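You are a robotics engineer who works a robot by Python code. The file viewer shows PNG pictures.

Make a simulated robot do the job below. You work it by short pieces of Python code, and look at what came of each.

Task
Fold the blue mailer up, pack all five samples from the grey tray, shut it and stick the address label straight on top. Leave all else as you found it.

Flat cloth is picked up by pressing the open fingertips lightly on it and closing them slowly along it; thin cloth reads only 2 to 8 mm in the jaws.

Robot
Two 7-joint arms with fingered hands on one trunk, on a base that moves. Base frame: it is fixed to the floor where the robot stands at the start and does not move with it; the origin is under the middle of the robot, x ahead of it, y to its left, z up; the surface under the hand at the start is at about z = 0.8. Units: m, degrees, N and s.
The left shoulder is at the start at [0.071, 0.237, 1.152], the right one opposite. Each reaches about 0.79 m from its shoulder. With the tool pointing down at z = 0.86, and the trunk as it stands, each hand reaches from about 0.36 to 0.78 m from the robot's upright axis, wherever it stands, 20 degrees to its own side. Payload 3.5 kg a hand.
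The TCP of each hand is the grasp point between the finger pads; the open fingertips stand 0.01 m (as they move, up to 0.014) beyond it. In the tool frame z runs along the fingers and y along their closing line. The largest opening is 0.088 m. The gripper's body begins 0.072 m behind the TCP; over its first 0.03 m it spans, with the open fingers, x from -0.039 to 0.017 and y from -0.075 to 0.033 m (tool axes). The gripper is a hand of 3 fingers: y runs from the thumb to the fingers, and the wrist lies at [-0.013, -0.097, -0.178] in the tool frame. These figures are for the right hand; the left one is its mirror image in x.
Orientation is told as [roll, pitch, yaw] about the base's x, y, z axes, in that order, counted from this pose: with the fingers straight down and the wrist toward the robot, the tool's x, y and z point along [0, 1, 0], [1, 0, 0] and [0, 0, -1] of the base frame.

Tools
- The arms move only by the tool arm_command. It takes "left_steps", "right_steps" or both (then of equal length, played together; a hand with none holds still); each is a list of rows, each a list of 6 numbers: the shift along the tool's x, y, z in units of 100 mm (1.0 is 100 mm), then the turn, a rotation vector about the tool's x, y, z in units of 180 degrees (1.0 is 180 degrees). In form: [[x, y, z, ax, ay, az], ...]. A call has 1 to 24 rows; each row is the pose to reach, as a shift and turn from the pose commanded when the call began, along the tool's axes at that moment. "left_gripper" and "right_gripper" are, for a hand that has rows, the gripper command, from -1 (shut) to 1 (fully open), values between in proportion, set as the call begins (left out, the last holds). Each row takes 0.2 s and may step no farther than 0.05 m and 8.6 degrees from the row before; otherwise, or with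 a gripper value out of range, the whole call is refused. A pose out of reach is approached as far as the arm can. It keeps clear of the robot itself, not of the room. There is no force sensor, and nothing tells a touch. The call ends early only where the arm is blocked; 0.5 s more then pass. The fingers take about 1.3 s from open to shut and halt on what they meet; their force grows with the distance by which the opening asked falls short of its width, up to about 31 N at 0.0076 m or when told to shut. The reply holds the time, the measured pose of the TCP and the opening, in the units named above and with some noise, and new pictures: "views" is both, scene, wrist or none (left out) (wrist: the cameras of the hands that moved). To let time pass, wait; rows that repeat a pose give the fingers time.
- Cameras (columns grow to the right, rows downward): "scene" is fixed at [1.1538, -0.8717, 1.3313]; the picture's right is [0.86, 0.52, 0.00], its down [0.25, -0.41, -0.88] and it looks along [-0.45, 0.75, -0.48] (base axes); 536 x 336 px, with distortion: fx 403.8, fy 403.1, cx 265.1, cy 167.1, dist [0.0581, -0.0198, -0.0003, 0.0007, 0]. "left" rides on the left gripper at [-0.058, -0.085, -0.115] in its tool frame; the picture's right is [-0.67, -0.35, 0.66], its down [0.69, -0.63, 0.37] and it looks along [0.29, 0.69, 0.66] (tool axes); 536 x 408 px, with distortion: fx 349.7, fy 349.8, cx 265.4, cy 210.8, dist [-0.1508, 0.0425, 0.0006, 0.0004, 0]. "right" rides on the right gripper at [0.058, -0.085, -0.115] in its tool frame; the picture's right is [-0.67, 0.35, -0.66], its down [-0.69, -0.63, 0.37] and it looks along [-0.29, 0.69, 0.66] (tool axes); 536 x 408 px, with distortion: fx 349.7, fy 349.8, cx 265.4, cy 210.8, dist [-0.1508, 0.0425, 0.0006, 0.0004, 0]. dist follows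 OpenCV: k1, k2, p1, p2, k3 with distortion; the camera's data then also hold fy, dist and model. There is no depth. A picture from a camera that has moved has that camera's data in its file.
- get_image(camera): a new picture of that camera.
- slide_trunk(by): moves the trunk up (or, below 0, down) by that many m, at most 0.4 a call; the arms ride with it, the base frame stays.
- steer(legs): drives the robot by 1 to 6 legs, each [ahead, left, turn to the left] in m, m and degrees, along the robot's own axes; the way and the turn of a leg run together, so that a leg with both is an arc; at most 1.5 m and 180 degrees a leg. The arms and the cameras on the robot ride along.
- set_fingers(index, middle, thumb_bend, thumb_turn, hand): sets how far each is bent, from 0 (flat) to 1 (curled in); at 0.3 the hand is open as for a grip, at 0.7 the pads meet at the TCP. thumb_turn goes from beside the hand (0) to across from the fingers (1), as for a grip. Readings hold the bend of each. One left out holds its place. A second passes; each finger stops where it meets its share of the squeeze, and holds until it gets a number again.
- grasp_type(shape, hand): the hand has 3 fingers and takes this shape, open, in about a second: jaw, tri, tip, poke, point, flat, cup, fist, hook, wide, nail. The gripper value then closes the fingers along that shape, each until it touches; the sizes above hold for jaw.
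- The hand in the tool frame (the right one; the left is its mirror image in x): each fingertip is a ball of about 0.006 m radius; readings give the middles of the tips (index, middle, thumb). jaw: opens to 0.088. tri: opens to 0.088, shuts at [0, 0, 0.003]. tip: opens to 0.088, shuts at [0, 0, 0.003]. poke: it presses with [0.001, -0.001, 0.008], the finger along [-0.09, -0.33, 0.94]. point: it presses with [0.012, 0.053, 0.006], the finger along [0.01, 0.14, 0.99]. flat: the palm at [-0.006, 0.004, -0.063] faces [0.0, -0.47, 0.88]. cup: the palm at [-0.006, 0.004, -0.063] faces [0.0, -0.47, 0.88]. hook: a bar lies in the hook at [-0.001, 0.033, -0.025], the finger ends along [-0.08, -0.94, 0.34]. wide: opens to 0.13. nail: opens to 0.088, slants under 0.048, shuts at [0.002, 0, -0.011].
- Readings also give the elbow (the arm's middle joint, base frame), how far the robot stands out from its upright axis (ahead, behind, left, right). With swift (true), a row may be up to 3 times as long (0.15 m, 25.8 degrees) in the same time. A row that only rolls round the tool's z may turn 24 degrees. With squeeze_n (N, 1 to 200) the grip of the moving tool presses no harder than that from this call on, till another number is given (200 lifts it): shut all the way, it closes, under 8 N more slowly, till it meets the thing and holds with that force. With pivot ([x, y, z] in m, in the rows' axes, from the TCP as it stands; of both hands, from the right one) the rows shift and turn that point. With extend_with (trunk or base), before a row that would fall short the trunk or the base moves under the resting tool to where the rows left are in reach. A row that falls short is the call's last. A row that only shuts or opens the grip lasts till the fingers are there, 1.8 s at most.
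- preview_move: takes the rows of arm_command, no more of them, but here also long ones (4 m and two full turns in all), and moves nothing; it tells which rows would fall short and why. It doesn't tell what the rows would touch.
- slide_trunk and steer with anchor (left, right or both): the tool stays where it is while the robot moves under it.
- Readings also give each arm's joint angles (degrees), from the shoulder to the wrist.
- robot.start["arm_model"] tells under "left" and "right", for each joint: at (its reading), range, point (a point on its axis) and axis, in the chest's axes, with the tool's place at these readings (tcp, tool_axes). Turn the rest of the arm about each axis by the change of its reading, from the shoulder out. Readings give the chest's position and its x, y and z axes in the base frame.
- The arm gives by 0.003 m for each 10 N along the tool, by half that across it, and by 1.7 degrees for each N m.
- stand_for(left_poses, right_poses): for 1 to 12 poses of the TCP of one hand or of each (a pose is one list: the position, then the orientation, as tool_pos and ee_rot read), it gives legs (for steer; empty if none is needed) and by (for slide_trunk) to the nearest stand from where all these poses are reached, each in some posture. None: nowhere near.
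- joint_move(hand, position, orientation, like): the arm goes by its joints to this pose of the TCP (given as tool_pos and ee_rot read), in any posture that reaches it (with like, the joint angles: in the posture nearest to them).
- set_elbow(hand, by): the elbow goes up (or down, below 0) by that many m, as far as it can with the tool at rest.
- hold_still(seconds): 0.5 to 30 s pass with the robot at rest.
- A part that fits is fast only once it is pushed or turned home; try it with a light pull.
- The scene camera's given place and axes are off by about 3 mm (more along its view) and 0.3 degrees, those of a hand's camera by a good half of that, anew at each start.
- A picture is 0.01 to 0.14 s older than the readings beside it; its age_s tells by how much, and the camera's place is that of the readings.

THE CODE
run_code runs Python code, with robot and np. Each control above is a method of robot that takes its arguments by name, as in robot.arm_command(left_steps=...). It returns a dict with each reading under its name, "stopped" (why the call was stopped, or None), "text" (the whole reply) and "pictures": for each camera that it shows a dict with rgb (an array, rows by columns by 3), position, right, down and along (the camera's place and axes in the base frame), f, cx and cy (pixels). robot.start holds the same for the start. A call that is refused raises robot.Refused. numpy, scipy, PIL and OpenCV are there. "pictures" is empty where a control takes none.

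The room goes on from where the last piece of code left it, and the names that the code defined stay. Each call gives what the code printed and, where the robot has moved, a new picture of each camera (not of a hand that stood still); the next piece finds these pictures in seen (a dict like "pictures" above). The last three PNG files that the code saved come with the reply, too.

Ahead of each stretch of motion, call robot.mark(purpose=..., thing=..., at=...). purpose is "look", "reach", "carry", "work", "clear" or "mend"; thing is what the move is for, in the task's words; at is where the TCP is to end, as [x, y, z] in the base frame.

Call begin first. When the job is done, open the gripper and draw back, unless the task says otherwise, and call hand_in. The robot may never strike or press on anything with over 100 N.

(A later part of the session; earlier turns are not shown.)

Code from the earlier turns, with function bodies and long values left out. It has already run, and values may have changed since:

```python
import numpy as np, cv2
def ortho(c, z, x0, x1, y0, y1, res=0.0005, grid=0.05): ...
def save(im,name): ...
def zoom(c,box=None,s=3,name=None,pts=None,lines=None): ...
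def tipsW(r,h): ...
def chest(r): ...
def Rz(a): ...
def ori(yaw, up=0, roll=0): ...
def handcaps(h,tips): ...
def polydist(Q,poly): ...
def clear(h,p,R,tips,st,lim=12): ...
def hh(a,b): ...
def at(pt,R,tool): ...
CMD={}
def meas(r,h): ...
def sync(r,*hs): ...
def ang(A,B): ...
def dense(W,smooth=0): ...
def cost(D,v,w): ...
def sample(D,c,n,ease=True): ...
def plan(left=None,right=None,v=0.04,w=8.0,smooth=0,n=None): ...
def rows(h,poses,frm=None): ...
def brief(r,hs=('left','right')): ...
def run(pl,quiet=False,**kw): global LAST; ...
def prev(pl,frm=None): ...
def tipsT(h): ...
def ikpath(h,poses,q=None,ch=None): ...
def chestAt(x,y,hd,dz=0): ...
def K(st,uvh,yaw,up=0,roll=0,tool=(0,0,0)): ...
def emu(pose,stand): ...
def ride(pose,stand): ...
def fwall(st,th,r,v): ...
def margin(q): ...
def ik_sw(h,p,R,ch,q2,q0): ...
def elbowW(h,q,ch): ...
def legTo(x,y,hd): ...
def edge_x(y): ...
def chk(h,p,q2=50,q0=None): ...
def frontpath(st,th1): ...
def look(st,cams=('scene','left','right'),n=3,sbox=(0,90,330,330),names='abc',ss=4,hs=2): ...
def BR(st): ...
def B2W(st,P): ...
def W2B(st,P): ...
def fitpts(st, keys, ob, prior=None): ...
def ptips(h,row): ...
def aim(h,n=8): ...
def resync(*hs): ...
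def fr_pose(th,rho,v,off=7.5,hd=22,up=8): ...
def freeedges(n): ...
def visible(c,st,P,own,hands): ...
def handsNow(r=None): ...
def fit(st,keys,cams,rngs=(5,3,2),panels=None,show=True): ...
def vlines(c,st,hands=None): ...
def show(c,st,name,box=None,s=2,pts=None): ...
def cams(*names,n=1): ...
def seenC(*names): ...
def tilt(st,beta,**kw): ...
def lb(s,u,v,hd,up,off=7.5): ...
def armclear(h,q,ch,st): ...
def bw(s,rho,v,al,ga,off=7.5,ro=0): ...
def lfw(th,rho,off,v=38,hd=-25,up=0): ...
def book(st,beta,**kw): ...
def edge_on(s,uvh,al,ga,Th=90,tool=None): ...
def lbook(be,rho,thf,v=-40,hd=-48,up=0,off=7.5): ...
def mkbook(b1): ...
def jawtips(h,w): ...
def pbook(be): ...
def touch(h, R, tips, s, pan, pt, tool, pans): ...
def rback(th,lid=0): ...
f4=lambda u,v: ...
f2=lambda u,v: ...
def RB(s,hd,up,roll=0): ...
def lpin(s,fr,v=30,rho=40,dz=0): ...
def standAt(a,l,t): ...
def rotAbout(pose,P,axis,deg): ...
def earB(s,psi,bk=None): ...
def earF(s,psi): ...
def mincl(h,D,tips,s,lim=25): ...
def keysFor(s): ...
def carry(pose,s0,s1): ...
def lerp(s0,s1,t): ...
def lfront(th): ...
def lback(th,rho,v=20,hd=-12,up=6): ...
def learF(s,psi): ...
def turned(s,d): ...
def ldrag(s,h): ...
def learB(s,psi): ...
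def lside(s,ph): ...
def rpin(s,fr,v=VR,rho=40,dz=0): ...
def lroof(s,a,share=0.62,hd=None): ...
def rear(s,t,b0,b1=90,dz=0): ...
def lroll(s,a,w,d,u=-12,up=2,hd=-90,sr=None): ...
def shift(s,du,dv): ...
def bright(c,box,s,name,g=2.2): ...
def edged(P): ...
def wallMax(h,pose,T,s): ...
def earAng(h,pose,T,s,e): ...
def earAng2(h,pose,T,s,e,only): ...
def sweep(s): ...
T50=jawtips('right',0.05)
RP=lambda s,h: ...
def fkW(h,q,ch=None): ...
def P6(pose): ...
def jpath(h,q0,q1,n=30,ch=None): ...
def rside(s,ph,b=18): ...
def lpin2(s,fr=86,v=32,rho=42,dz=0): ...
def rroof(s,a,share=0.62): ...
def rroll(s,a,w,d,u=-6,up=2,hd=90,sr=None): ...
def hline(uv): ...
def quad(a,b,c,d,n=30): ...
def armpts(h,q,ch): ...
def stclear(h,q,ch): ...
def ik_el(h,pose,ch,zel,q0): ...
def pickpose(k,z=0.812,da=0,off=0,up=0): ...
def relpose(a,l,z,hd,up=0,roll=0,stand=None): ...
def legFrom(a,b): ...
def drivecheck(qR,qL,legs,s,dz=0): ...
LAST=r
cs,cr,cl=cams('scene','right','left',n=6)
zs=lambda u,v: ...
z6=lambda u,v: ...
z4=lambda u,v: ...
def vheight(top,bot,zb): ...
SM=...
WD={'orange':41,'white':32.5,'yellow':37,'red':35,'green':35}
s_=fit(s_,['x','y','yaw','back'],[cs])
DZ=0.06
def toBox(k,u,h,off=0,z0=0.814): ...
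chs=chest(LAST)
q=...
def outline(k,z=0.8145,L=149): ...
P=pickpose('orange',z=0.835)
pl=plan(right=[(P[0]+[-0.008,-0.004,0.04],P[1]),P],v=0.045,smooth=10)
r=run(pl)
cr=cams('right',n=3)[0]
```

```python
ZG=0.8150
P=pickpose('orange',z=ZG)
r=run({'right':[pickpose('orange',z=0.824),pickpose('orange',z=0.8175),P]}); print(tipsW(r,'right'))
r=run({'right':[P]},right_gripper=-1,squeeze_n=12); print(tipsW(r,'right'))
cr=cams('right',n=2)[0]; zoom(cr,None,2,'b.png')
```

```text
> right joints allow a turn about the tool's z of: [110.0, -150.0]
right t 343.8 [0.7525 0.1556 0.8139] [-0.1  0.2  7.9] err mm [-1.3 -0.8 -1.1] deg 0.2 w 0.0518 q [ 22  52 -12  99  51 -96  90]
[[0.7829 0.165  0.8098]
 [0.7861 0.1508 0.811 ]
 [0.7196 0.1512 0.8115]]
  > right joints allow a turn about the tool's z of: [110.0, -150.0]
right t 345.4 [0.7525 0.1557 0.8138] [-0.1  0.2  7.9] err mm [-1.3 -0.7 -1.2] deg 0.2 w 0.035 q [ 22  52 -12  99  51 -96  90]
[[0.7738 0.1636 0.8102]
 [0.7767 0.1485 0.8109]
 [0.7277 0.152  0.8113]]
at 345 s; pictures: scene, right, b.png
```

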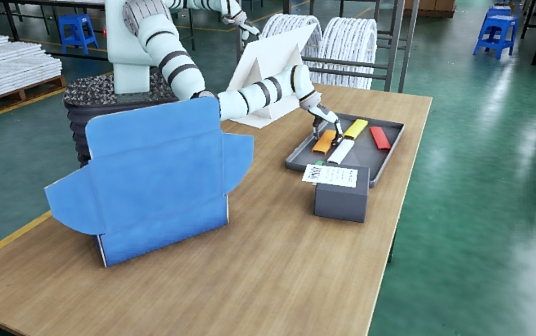

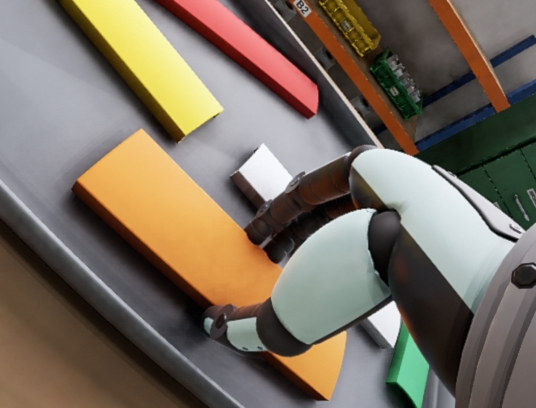

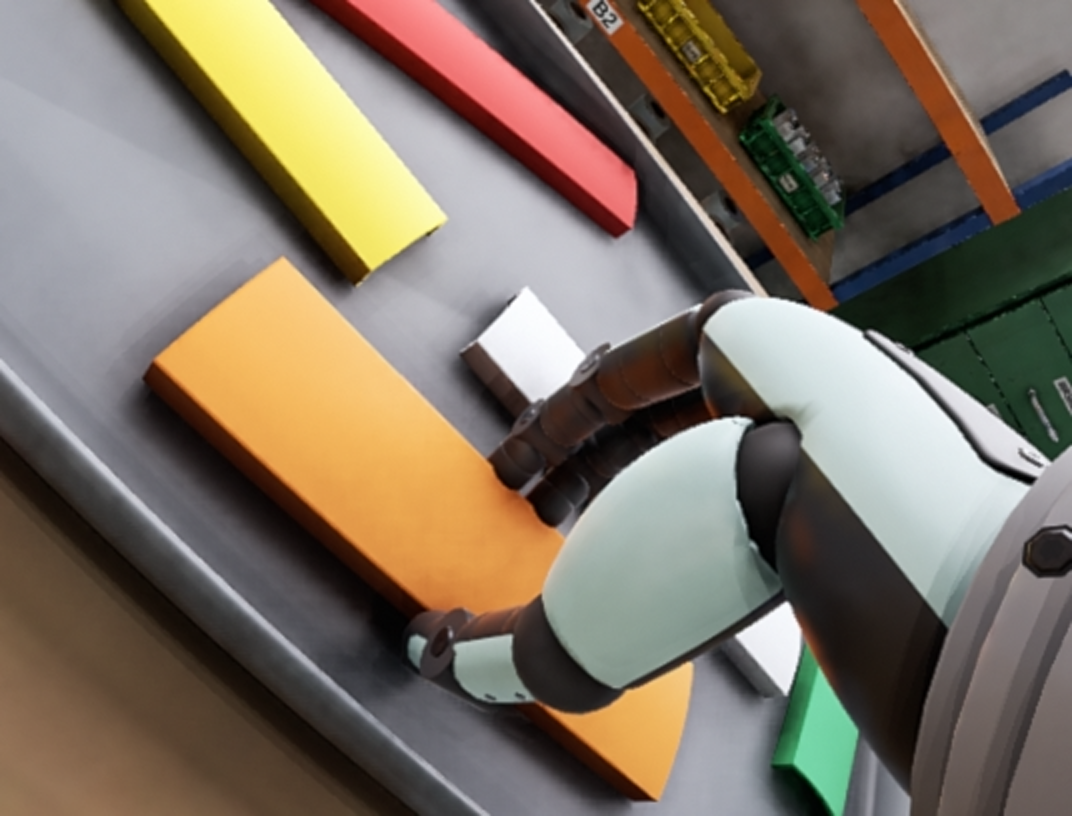

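```python
W=toBox('orange',-32,12,z0=ZG)
robot.mark(purpose='carry',thing='orange sample',at=[float(x) for x in W[-1][0]])
r=run({'right':[pickpose('orange',z=ZG+0.005),pickpose('orange',z=ZG+0.014),pickpose('orange',z=ZG+0.03)]})
assert r['right_grip_width']>0.03
pl=plan(right=W[1:-2],v=0.048,w=8,smooth=14); print(len(pl['right'])); r=run(pl); print(r['right_elbow'])
C=cams('scene','right',n=3)
s1=fit(s_,['x','y','yaw','front','back'],C,rngs=(5,3,2))
show(C[1],s1,'b.png')
```

```text
> right joints allow a turn about the tool's z of: [110.0, -160.0]
right t 346.4 [0.7542 0.1576 0.8449] [0.  0.1 8. ] err mm [ 0.4  1.2 -0.1] deg 0.1 w 0.035 q [  23   54  -10  102   56 -102   91]
13
  > right joints allow a turn about the tool's z of: [70.0, -130.0]
right t 349.9 [ 0.5786 -0.3651  0.9091] [ -0.4   0.  -28.2] err mm [-0.2 -1.8 -0.7] deg 0.4 w 0.0346 q [-49  24  72 120  75 -91  57]
[0.2117, -0.3196, 1.0124]
{'x': (0.6003, 1.2), 'y': (-0.3895, 0.7), 'yaw': (-28.0, 0.3), 'front': (87.7, 1.0), 'back': (85.1, 0.3)} n 146 med 0.44
at 350 s; pictures: scene, right, b.png
```

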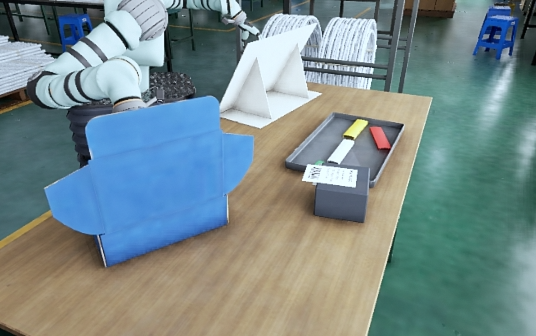

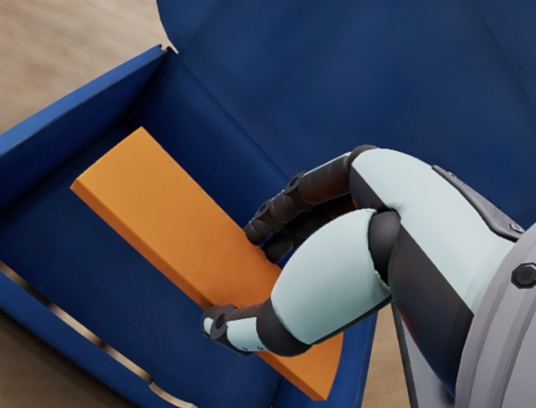

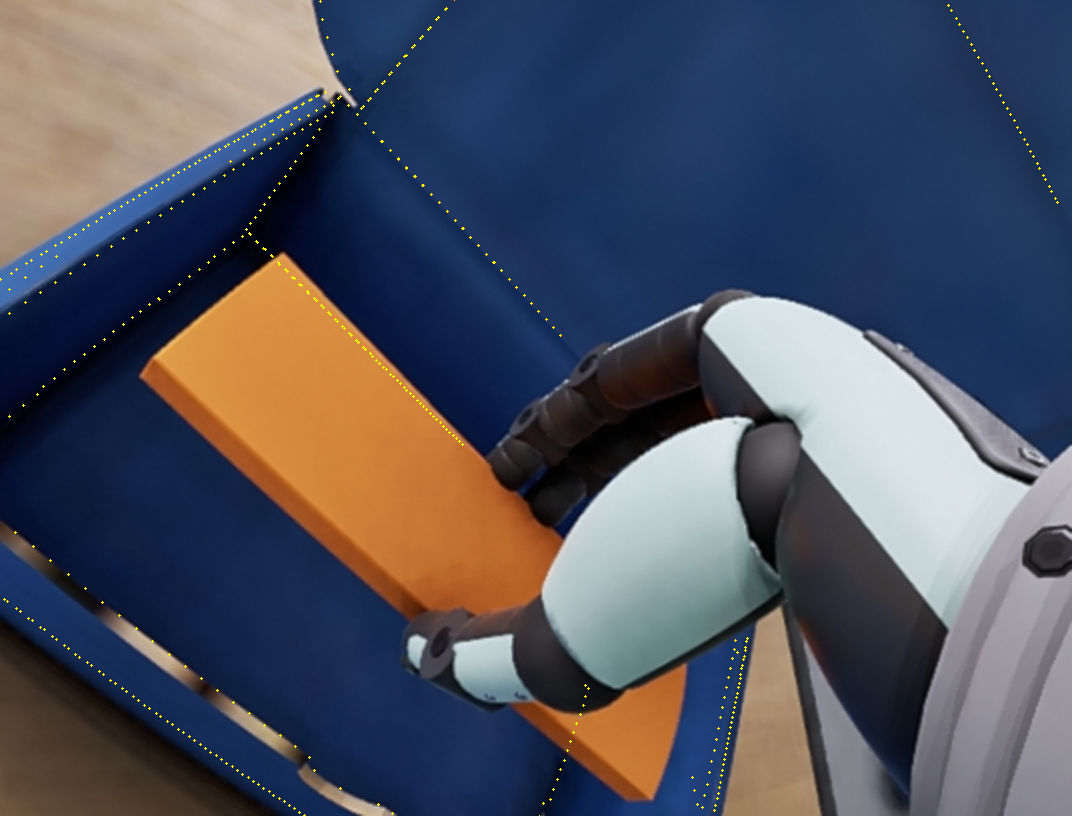

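```python
s_=dict(s1)
def place(u,v,h,wopen):
    W=[K(s_,(u,v,80),0),K(s_,(u,v,h+14),0),K(s_,(u,v,h),0)]
    pl=plan(right=W[:2],v=0.035,smooth=6); pl['right']+=[K(s_,(u,v,h+4),0),W[2]]
    r=run(pl); 
    robot.mark(purpose='clear',thing='sample in the mailer',at=[float(x) for x in K(s_,(u,v,100),0)[0]])
    r=run({'right':[W[2]]},right_gripper=2*wopen/0.088-1); return r
def back(k,u,v,off=0):
    P=pickpose(k,z=0.835,off=off); a=P[0]
    W=[K(s_,(u,v,60),0),K(s_,(u,v+4,104),0),(np.array([0.635,-0.26,0.92]),ori(-24)),(np.array([0.705,-0.10,0.91]),ori(-8 if k!='green' else 15))]
    W+=[(np.array([0.775,-0.02,0.915]),ori(55)),(a+[-0.008,0,0.045],P[1])] if k=='green' else [(a+[-0.008,-0.025,0.045],P[1])]
    return W+[P]
r=place(-32,0,12,0.048)
cr=cams('right',n=1)[0]; zoom(cr,None,1.5,'a.png')
W=back('yellow',-32,0); pl=plan(right=W,v=0.048,smooth=12); print(len(pl['right']),prev(pl).split('\n')[0])
Q=ikpath('right',pl['right']); print('stand',min(stclear('right',q,chest(LAST)) for q,_ in Q))
robot.mark(purpose='reach',thing='yellow sample',at=[float(x) for x in pickpose('yellow',z=ZG)[0]])
r=run(pl); print(r['right_elbow'],stclear('right',r['right_joint angles'],chest(r)))
cr=cams('right',n=2)[0]; zoom(cr,None,2,'b.png',lines=outline('yellow',L=141)+outline('red'))
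```

```text
> right joints allow a turn about the tool's z of: [170.0, -270.0]
right t 351.4 [ 0.571  -0.3755  0.8138] [ -0.3   0.  -28.2] err mm [-1. -1.  0.] deg 0.4 w 0.0346 q [-40  15  65 112  60 -78  44]
  > right joints allow a turn about the tool's z of: [170.0, -270.0]
right t 352.6 [ 0.571  -0.3755  0.8143] [ -0.4   0.  -28.2] err mm [-1.  -1.   0.5] deg 0.5 w 0.0461 q [-40  15  65 112  60 -78  44]
18 every row is in reach
stand 0.0911398472423168
  > right joints allow a turn about the tool's z of: [50.0, -100.0]
right t 356.7 [0.7932 0.2898 0.8368] [-0.3  0.3  1.7] err mm [-2.8 -0.2  1.8] deg 0.4 w 0.0464 q [ 50  39 -23  68  46 -98  93]
[0.5572, 0.0235, 0.9941] 0.08976662195366752
at 357 s; pictures: scene, right, a.png, b.png
```

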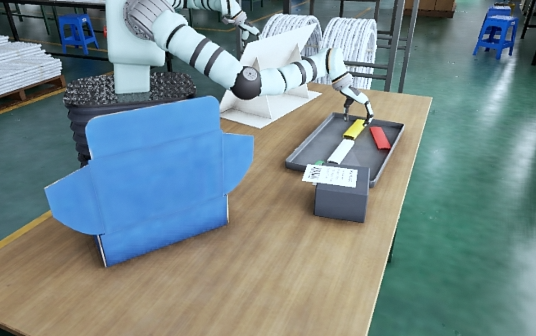

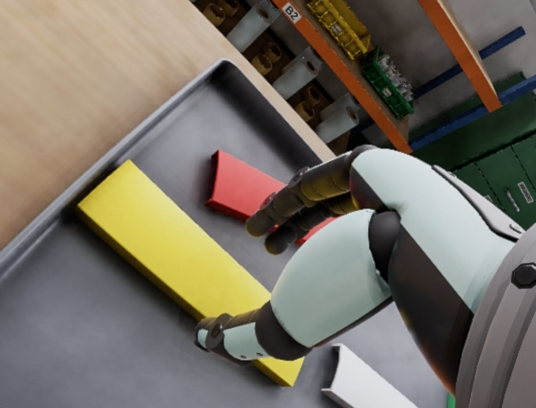

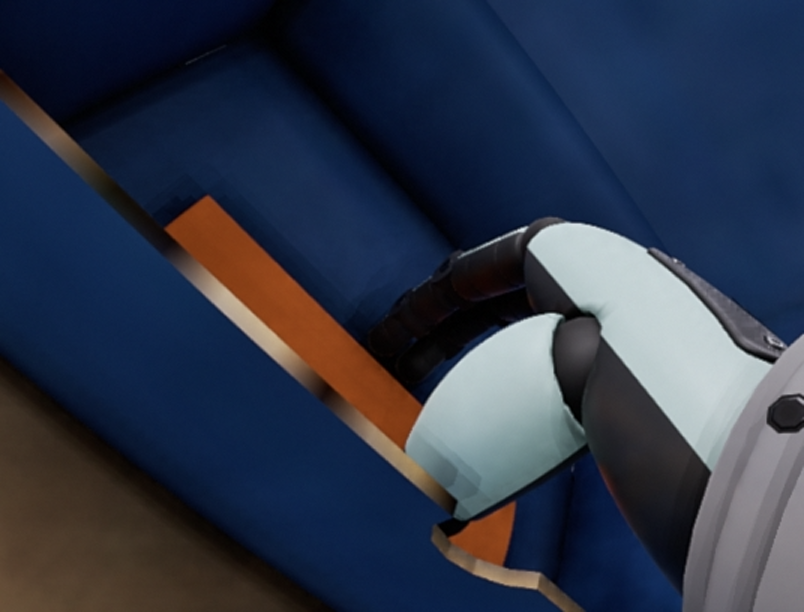

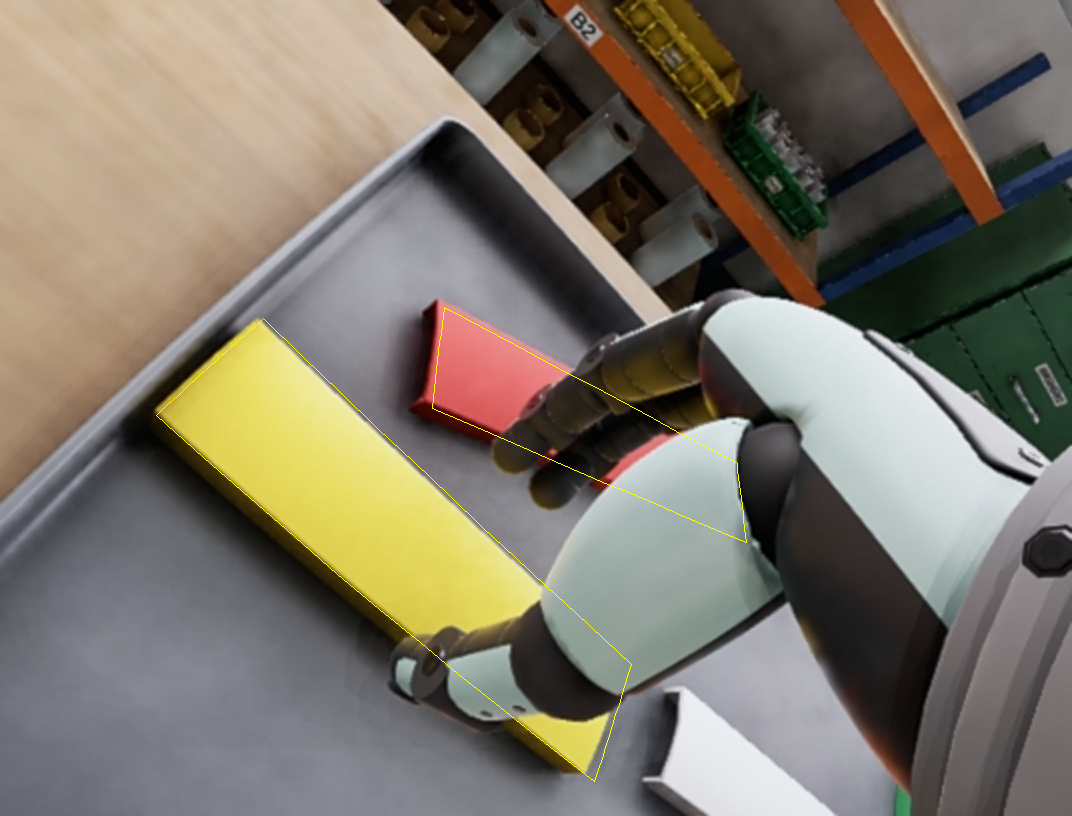

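```python
def pick(k,off=0,wopen=None):
    P=lambda z:pickpose(k,z=z,off=off)
    kw={} if wopen is None else dict(right_gripper=2*wopen/0.088-1)
    r=run({'right':[P(0.825),P(0.818),P(ZG)]},**kw)
    r=run({'right':[P(ZG)]},right_gripper=-1,squeeze_n=12)
    assert r['right_grip_width']>WD[k]/1000-0.010, 'no grip'
    return r
def carryin(k,u,h,off=0):
    W=toBox(k,u,h,off,z0=ZG); P=lambda z:pickpose(k,z=z,off=off)
    robot.mark(purpose='carry',thing=k+' sample',at=[float(x) for x in W[-1][0]])
    keep=CMD['right']; CMD['right']=P(ZG+0.016); pl=plan(right=W[:-2],v=0.048,w=8,smooth=14); CMD['right']=keep
    pl['right']=[P(ZG+0.005),P(ZG+0.016)]+pl['right']
    Q=ikpath('right',pl['right']); sc=min(stclear('right',q,chest(LAST)) for q,_ in Q); print('stand',round(sc,3),len(pl['right'])); assert sc>0.04
    r=run(pl); assert r['right_grip_width']>WD[k]/1000-0.010, 'lost'
    return r
def goto(k,u,v,off=0,wopen=None):
    W=back(k,u,v,off); pl=plan(right=W,v=0.048,smooth=12); t=prev(pl).split('\n')[0]; print(len(pl['right']),t); assert t.startswith('every')
    Q=ikpath('right',pl['right']); sc=min(stclear('right',q,chest(LAST)) for q,_ in Q); print('stand',round(sc,3)); assert sc>0.04
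    robot.mark(purpose='reach',thing=k+' sample',at=[float(x) for x in pickpose(k,z=ZG,off=off)[0]])
    r=run(pl); print(r['right_elbow'],round(stclear('right',r['right_joint angles'],chest(r)),3)); return r
SM['yellow']=((0.7956,0.291),1.8); SM['red']=((0.8805,0.258),27.5)
pick('yellow',wopen=0.05); carryin('yellow',24,12)
C=cams('scene','right',n=1); s1=fit(s_,['x','y','yaw'],C,rngs=(5,3,2)); zoom(C[1],None,1.5,'a.png')
assert abs(s1['x']-s_['x'])<0.004 and abs(s1['y']-s_['y'])<0.004
place(24,0,12,0.045); cr=cams('right',n=1)[0]; zoom(cr,None,1.5,'c.png')
goto('red',24,0)
cr=cams('right',n=2)[0]; zoom(cr,None,2,'b.png',lines=outline('red'))
```

```text
> right joints allow a turn about the tool's z of: [40.0, -90.0]
right t 357.5 [0.7957 0.2908 0.8129] [-0.2  0.3  1.7] err mm [ 0.1 -0.2 -2.1] deg 0.4 w 0.0495 q [ 50  38 -25  65  43 -93  92]
  > right joints allow a turn about the tool's z of: [40.0, -90.0]
right t 358.8 [0.7956 0.2912 0.813 ] [-0.2  0.2  1.7] err mm [ 0.   0.2 -2. ] deg 0.3 w 0.0314 q [ 50  38 -25  65  43 -93  92]
stand 0.09 19
  > right joints allow a turn about the tool's z of: [70.0, -130.0]
right t 363.0 [ 0.6313 -0.3924  0.9094] [  0.1   0.1 -27.6] err mm [ 4.2 -2.2 -0.4] deg 0.4 w 0.0315 q [-43  32  72 107  74 -90  52]
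{'x': (0.5998, 0.7), 'y': (-0.3891, 0.6), 'yaw': (-28.0, 0.3)} n 136 med 0.57
  > right joints allow a turn about the tool's z of: [150.0, -130.0]
right t 364.6 [ 0.6235 -0.4005  0.8137] [  0.    0.  -27.7] err mm [ 2.   0.3 -0.1] deg 0.3 w 0.0315 q [-36  24  67 100  61 -77  40]
  > right joints allow a turn about the tool's z of: [150.0, -130.0]
right t 366.0 [ 0.6236 -0.4004  0.814 ] [  0.    0.  -27.7] err mm [2.1 0.4 0.2] deg 0.3 w 0.0441 q [-36  24  67 100  62 -77  40]
19 every row is in reach
stand 0.091
  > right joints allow a turn about the tool's z of: [50.0, -30.0]
right t 370.3 [0.8786 0.2566 0.8343] [ 0.1  0.3 27.5] err mm [-1.9 -1.4 -0.7] deg 0.3 w 0.0447 q [ 54  42 -12  46  51 -68  36]
[0.5707, 0.0222, 1.0186] 0.095
at 370 s; pictures: scene, right, a.png, c.png, b.png
```

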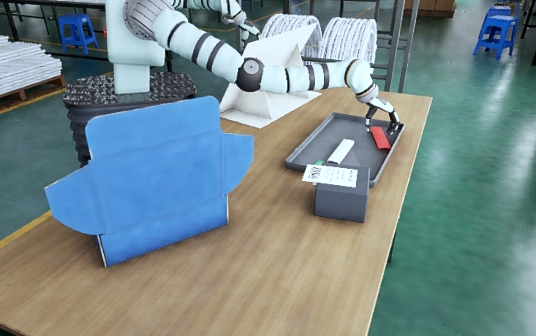

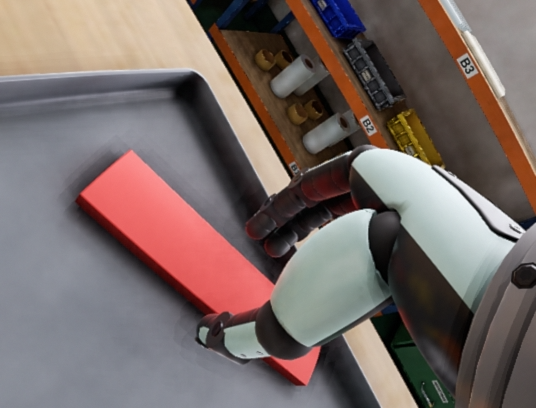

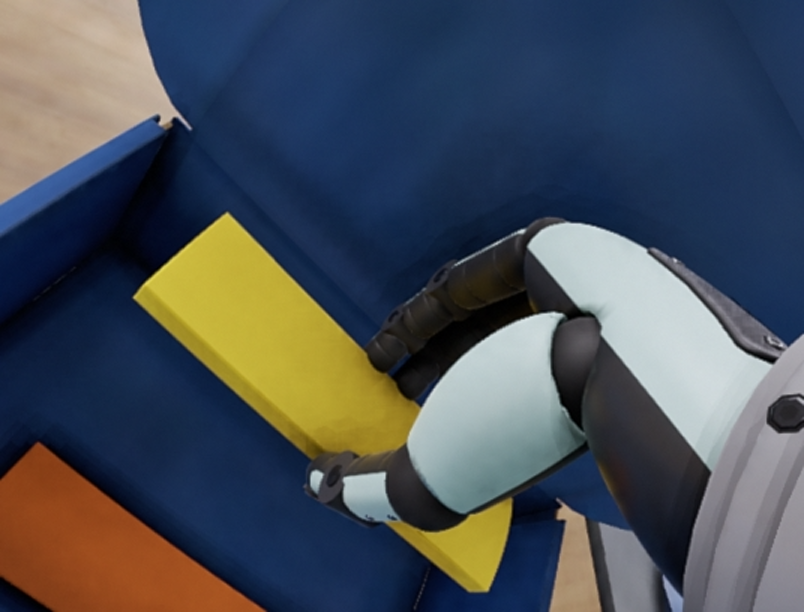

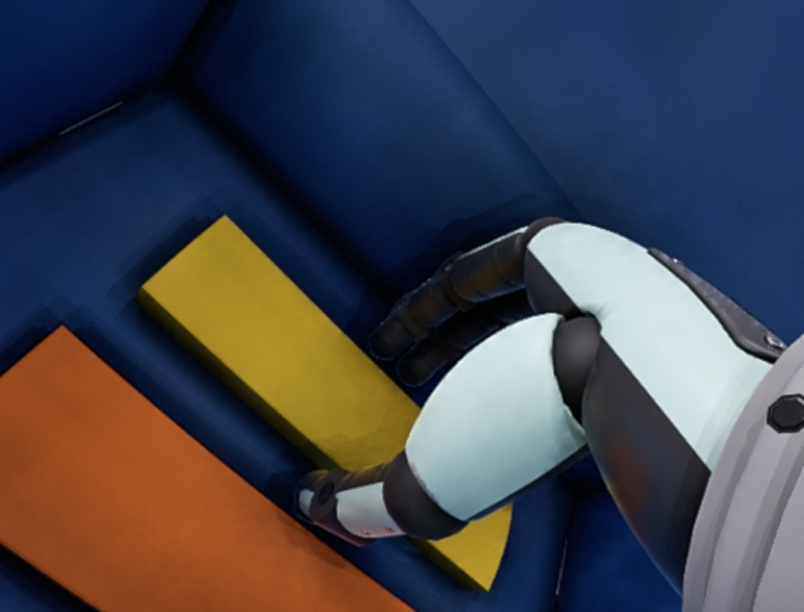

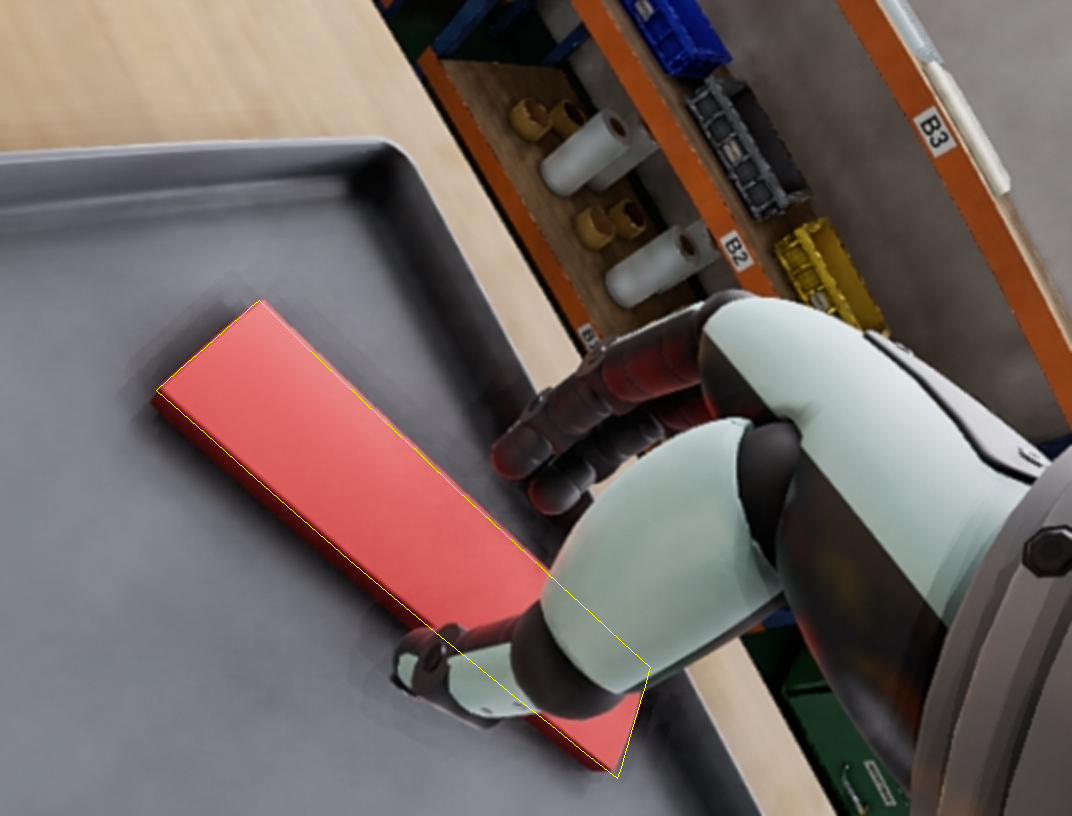

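```python
pick('red',off=0.005); carryin('red',-32,23,off=0.005)
C=cams('scene','right',n=1); s1=fit(s_,['x','y','yaw'],C,rngs=(5,3,2)); zoom(C[1],None,1.5,'a.png')
assert abs(s1['x']-s_['x'])<0.004 and abs(s1['y']-s_['y'])<0.004
place(-32,5,23,0.045); cr=cams('right',n=1)[0]; zoom(cr,None,1.5,'c.png')
goto('white',-32,5)
cr=cams('right',n=2)[0]; zoom(cr,None,2,'b.png',lines=outline('white')+outline('green'))
```

```text
> right joints allow a turn about the tool's z of: [40.0, -20.0]
right t 371.8 [0.8771 0.2624 0.8147] [ 0.   0.3 27.4] err mm [-1.1 -0.  -0.3] deg 0.3 w 0.0448 q [ 54  40 -13  42  50 -64  34]
  > right joints allow a turn about the tool's z of: [40.0, -20.0]
right t 372.9 [0.8772 0.262  0.8147] [ 0.   0.4 27.4] err mm [-1.  -0.4 -0.3] deg 0.4 w 0.0325 q [ 54  40 -13  42  50 -64  34]
stand 0.086 19
  > right joints allow a turn about the tool's z of: [70.0, -130.0]
right t 378.0 [ 0.5814 -0.3609  0.9085] [ -0.4   0.2 -27.7] err mm [ 1.4 -1.4 -1.3] deg 0.5 w 0.0315 q [-45  23  73 120  75 -94  56]
{'x': (0.6009, 0.4), 'y': (-0.3899, 0.4), 'yaw': (-28.2, 0.3)} n 146 med 0.47
  > right joints allow a turn about the tool's z of: [170.0, -270.0]
right t 379.4 [ 0.5741 -0.369   0.8265] [ -0.4   0.3 -27.7] err mm [-0.3  1.1  1.7] deg 0.6 w 0.0315 q [-38  15  68 114  62 -83  44]
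  > right joints allow a turn about the tool's z of: [170.0, -270.0]
right t 380.6 [ 0.5742 -0.3689  0.8269] [ -0.4   0.2 -27.7] err mm [-0.2  1.2  2.1] deg 0.5 w 0.0433 q [-38  15  68 114  62 -83  44]
15 every row is in reach
stand 0.175
  > right joints allow a turn about the tool's z of: [100.0, -110.0]
right t 384.1 [0.8134 0.1163 0.834 ] [-0.3  0.2  3.9] err mm [-1.1 -0.2 -1. ] deg 0.4 w 0.0432 q [ 24  51  -1  89  51 -95  79]
[0.5356, -0.1188, 0.9702] 0.173
at 384 s; pictures: scene, right, a.png, c.png, b.png
```

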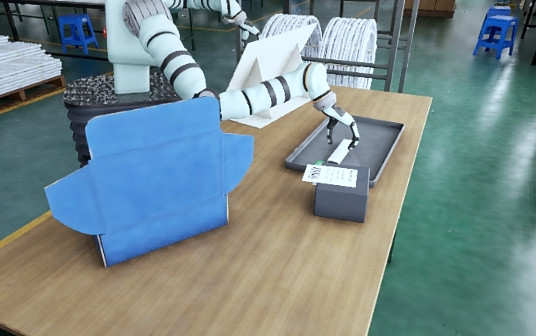

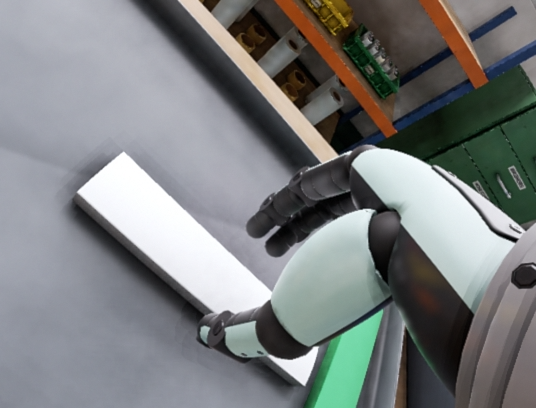

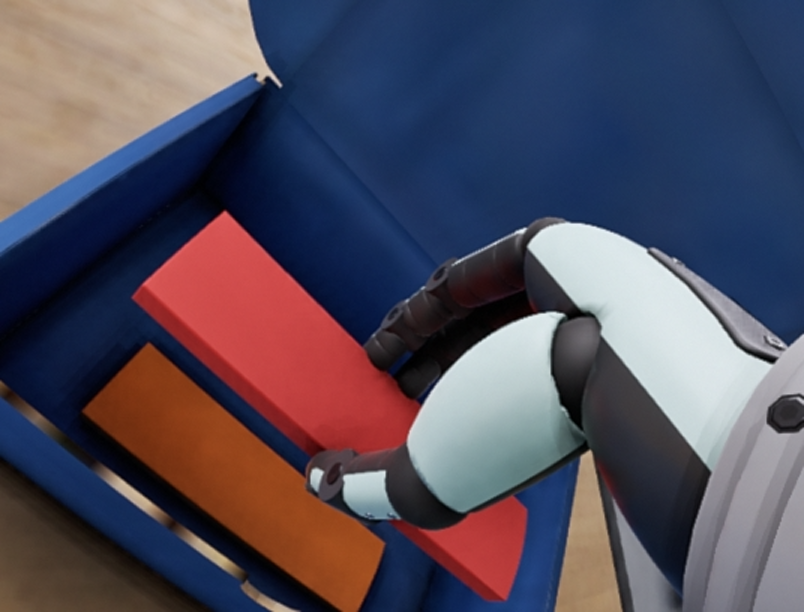

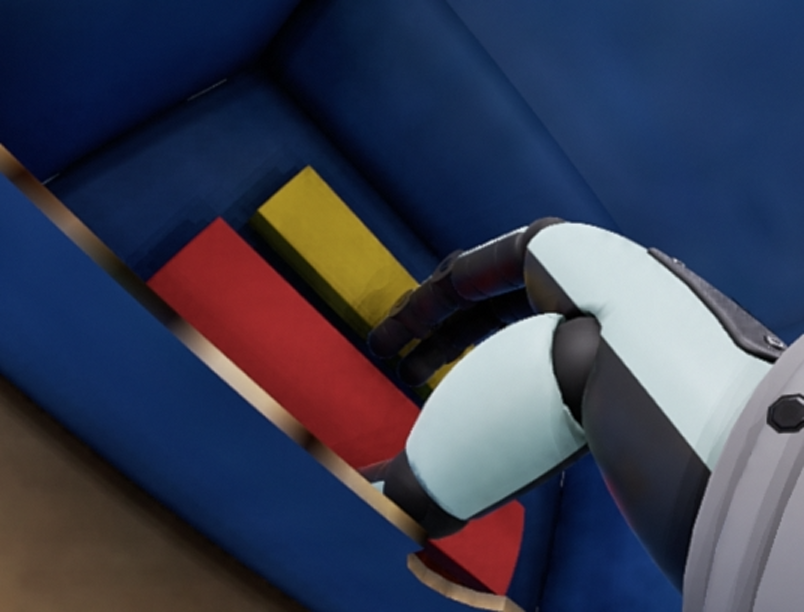

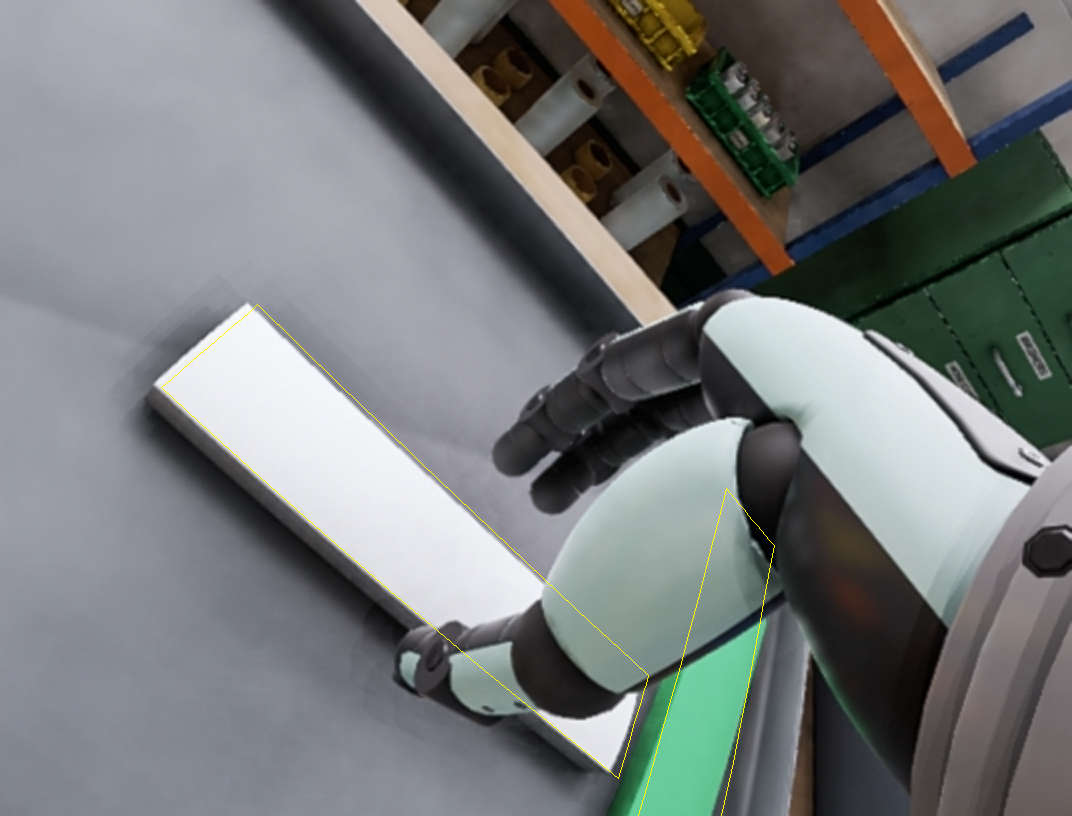

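```python
crG=cr
save(ortho(crG,0.8145,0.72,0.98,-0.1,0.1,res=0.0004,grid=0.02),'b.png')
SM['white']=((0.814,0.1175),3.8)
pick('white'); carryin('white',24,24.5)
C=cams('scene','right',n=1); s1=fit(s_,['x','y','yaw'],C,rngs=(5,3,2)); zoom(C[1],None,1.5,'a.png')
assert abs(s1['x']-s_['x'])<0.004 and abs(s1['y']-s_['y'])<0.004
place(24,0,24.5,0.042); cr=cams('right',n=1)[0]; zoom(cr,None,1.5,'c.png')
```

```text
> right joints allow a turn about the tool's z of: [100.0, -110.0]
right t 384.9 [0.8136 0.1172 0.8133] [-0.3  0.2  3.9] err mm [-0.4 -0.3 -1.7] deg 0.4 w 0.0432 q [ 23  50  -3  87  49 -91  78]
  > right joints allow a turn about the tool's z of: [100.0, -110.0]
right t 385.8 [0.8135 0.1172 0.8135] [-0.3  0.2  3.9] err mm [-0.5 -0.3 -1.5] deg 0.4 w 0.0286 q [ 23  50  -3  87  49 -91  78]
stand 0.174 16
  > right joints allow a turn about the tool's z of: [60.0, -130.0]
right t 389.5 [ 0.6281 -0.3908  0.9095] [ -0.1   0.  -27.6] err mm [ 1.  -0.6 -0.3] deg 0.4 w 0.0271 q [-40  31  74 108  74 -94  51]
{'x': (0.6003, 0.5), 'y': (-0.3879, 0.5), 'yaw': (-28.4, 0.3)} n 139 med 0.34
  > right joints allow a turn about the tool's z of: [150.0, -140.0]
right t 391.0 [ 0.6234 -0.4017  0.8256] [ -0.1  -0.1 -27.6] err mm [ 1.9 -0.9 -0.7] deg 0.4 w 0.0273 q [-34  24  70 101  62 -82  39]
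  > right joints allow a turn about the tool's z of: [150.0, -140.0]
right t 392.1 [ 0.6232 -0.4019  0.8255] [ -0.2  -0.1 -27.7] err mm [ 1.7 -1.1 -0.8] deg 0.4 w 0.04 q [-34  24  70 101  62 -82  39]
at 392 s; pictures: scene, right, b.png, a.png, c.png
```

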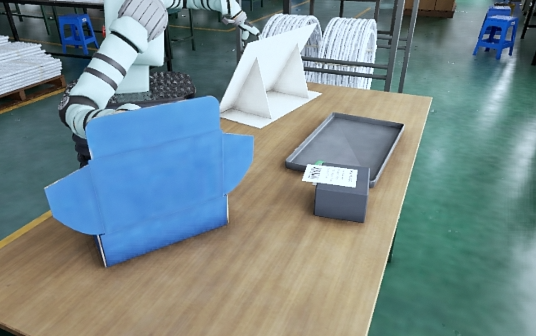

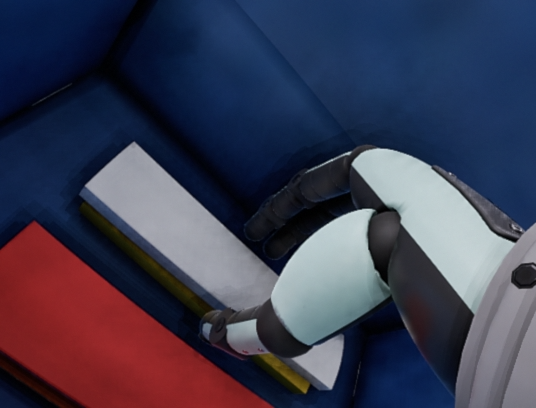

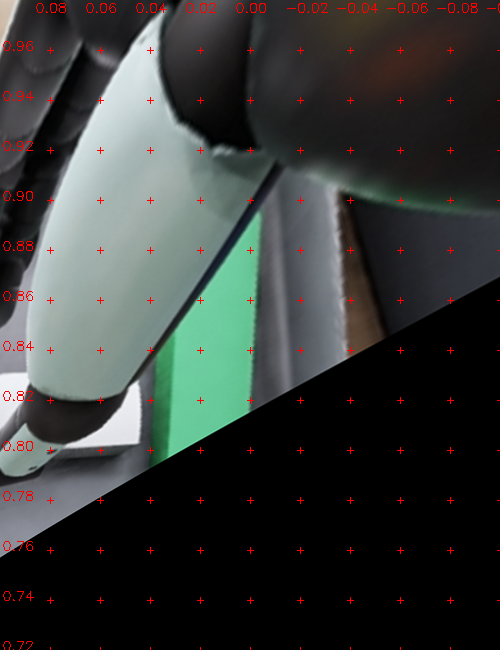

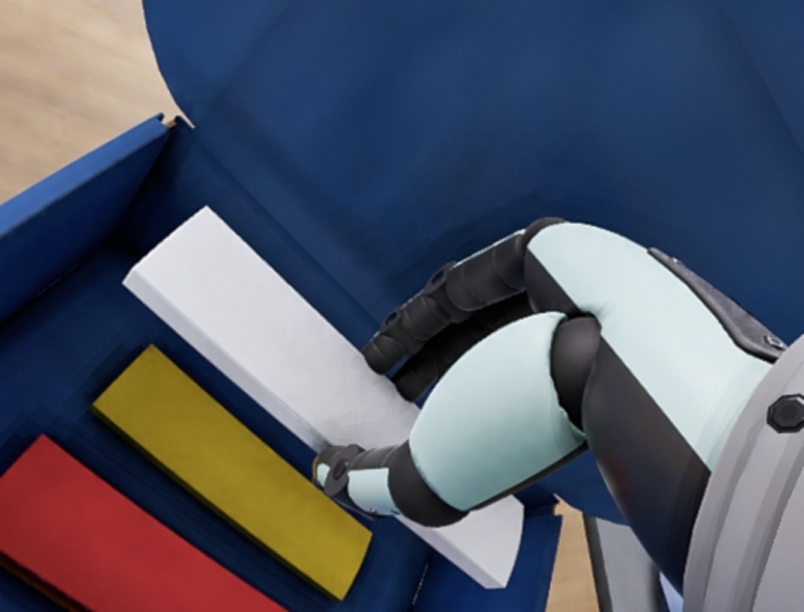

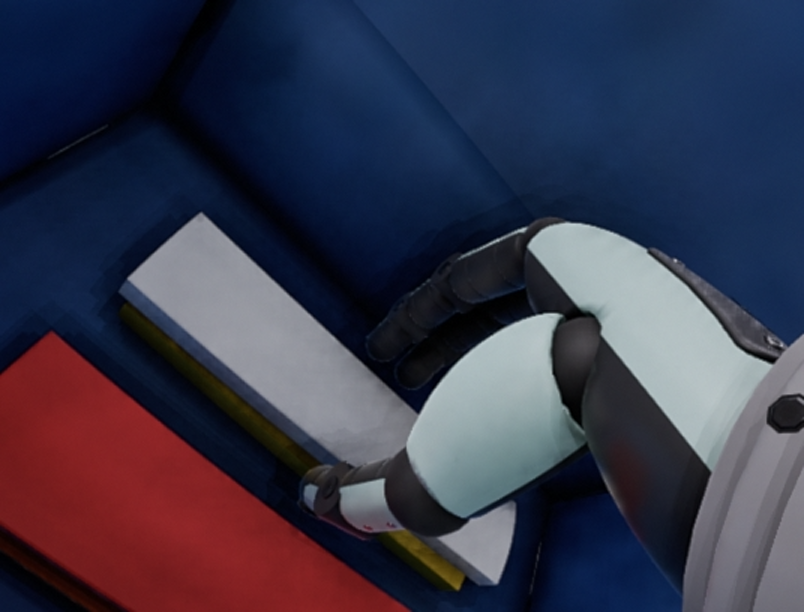

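```python
SM['green']=((0.856,0.0135),86.5); WD['green']=33
def back(k,u,v,off=0):
    P=pickpose(k,z=0.845,off=off); a=P[0]
    return [K(s_,(u,v,60),0),K(s_,(u,v+4,104),0),(np.array([0.635,-0.26,0.92]),ori(-20)),(np.array([0.705,-0.10,0.92]),ori(18)),(np.array([0.775,-0.01,0.915]),ori(56)),(a+[-0.008,0,0.04],P[1]),P]
goto('green',24,0,off=0.012)
cr=cams('right',n=3)[0]; zoom(cr,None,2,'b.png',lines=outline('green'))
save(ortho(cr,0.8145,0.74,0.98,-0.08,0.08,res=0.0003,grid=0.02),'c.png'); print(cr['position'],tipsW(LAST,'right'))
```

```text
20 every row is in reach
stand 0.186
  > right joints allow a turn about the tool's z of: [190.0, -10.0]
right t 397.1 [0.8443 0.0135 0.8434] [ 0.2  0.1 86.6] err mm [ 0.3 -0.7 -1.6] deg 0.2 w 0.0403 q [  31   58   19   46  108 -104  -42]
[0.5664, -0.1201, 1.0173] 0.186
[ 0.7826 -0.0685  0.963 ] [[ 0.8411  0.0408  0.8406]
 [ 0.8556  0.0404  0.8396]
 [ 0.842  -0.0132  0.8409]]
at 397 s; pictures: scene, right, b.png, c.png
```

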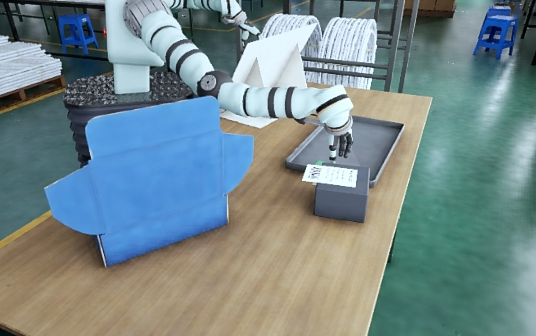

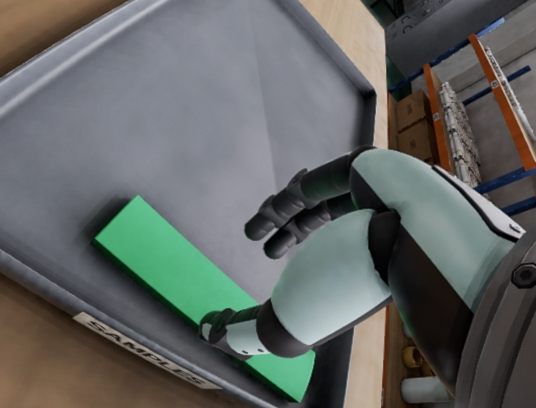

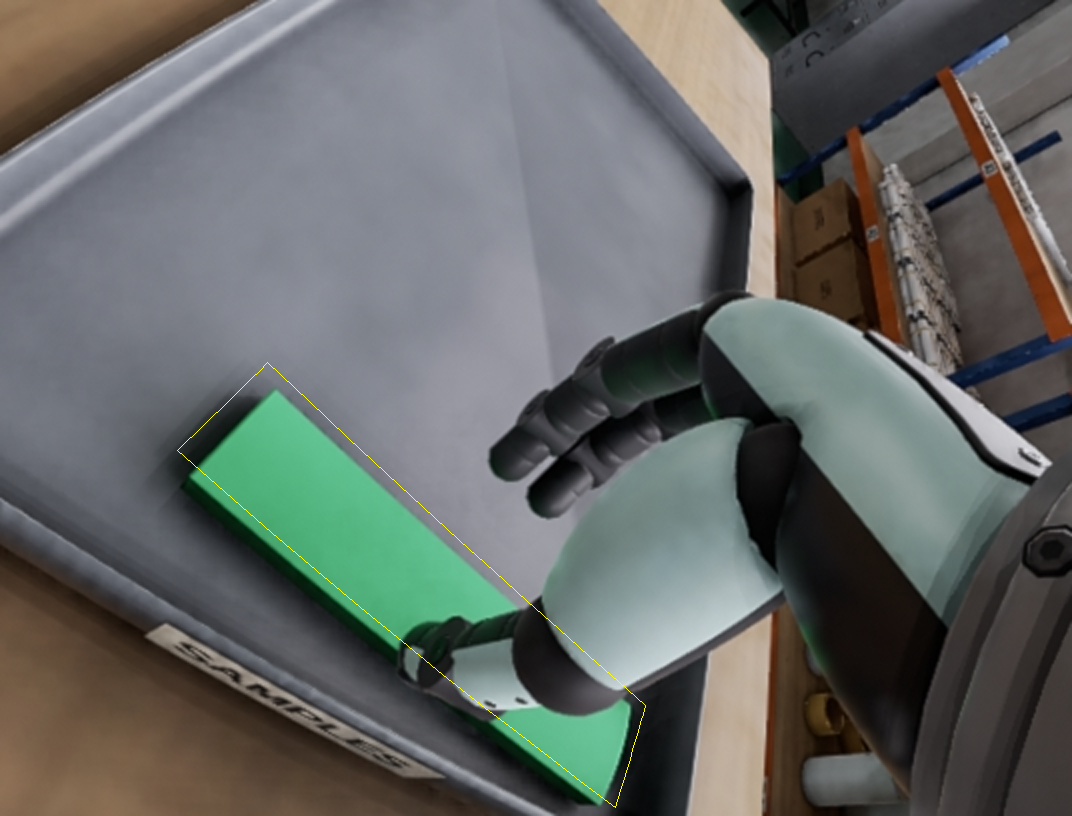

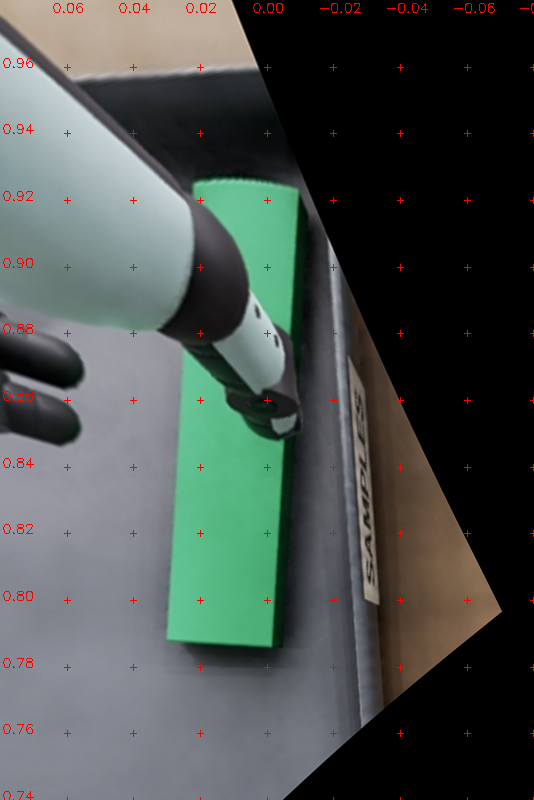

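```python
SM['green']=((0.856,0.0115),86.7); WD['green']=31.5
pick('green',off=0.012); carryin('green',-32,36,off=0.012)
C=cams('scene','right',n=1); s1=fit(s_,['x','y','yaw'],C,rngs=(5,3,2)); zoom(C[1],None,1.5,'a.png')
assert abs(s1['x']-s_['x'])<0.004 and abs(s1['y']-s_['y'])<0.004
place(-32,12,36,0.044); cr=cams('right',n=1)[0]; zoom(cr,None,1.5,'c.png')
```

```text
> right joints allow a turn about the tool's z of: [190.0, -10.0]
right t 398.0 [0.8434 0.012  0.8143] [ 0.2  0.2 86.6] err mm [-0.6 -0.2 -0.7] deg 0.3 w 0.0403 q [  32   56   19   41  105 -101  -48]
  > right joints allow a turn about the tool's z of: [190.0, -10.0]
right t 399.1 [0.8436 0.0117 0.8141] [ 0.2  0.2 86.5] err mm [-0.4 -0.5 -0.9] deg 0.3 w 0.0285 q [  32   56   19   41  105 -101  -48]
stand 0.182 20
  > right joints allow a turn about the tool's z of: [70.0, -130.0]
right t 403.6 [ 0.5829 -0.3545  0.9098] [ -0.1  -0.1 -28. ] err mm [-0.4 -1.2  0. ] deg 0.1 w 0.0281 q [-46  24  72 122  75 -94  59]
{'x': (0.6017, 0.5), 'y': (-0.3893, 0.4), 'yaw': (-28.2, 0.2)} n 150 med 0.5
  > right joints allow a turn about the tool's z of: [170.0, -270.0]
right t 404.9 [ 0.5786 -0.3645  0.8372] [  0.   0. -28.] err mm [ 0.9 -0.6 -0.6] deg 0.0 w 0.0281 q [-40  16  67 116  63 -84  47]
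  > right joints allow a turn about the tool's z of: [170.0, -270.0]
right t 406.3 [ 0.5786 -0.3642  0.8375] [  0.   0. -28.] err mm [ 0.9 -0.3 -0.3] deg 0.0 w 0.0424 q [-40  16  67 116  63 -84  47]
at 406 s; pictures: scene, right, a.png, c.png
```

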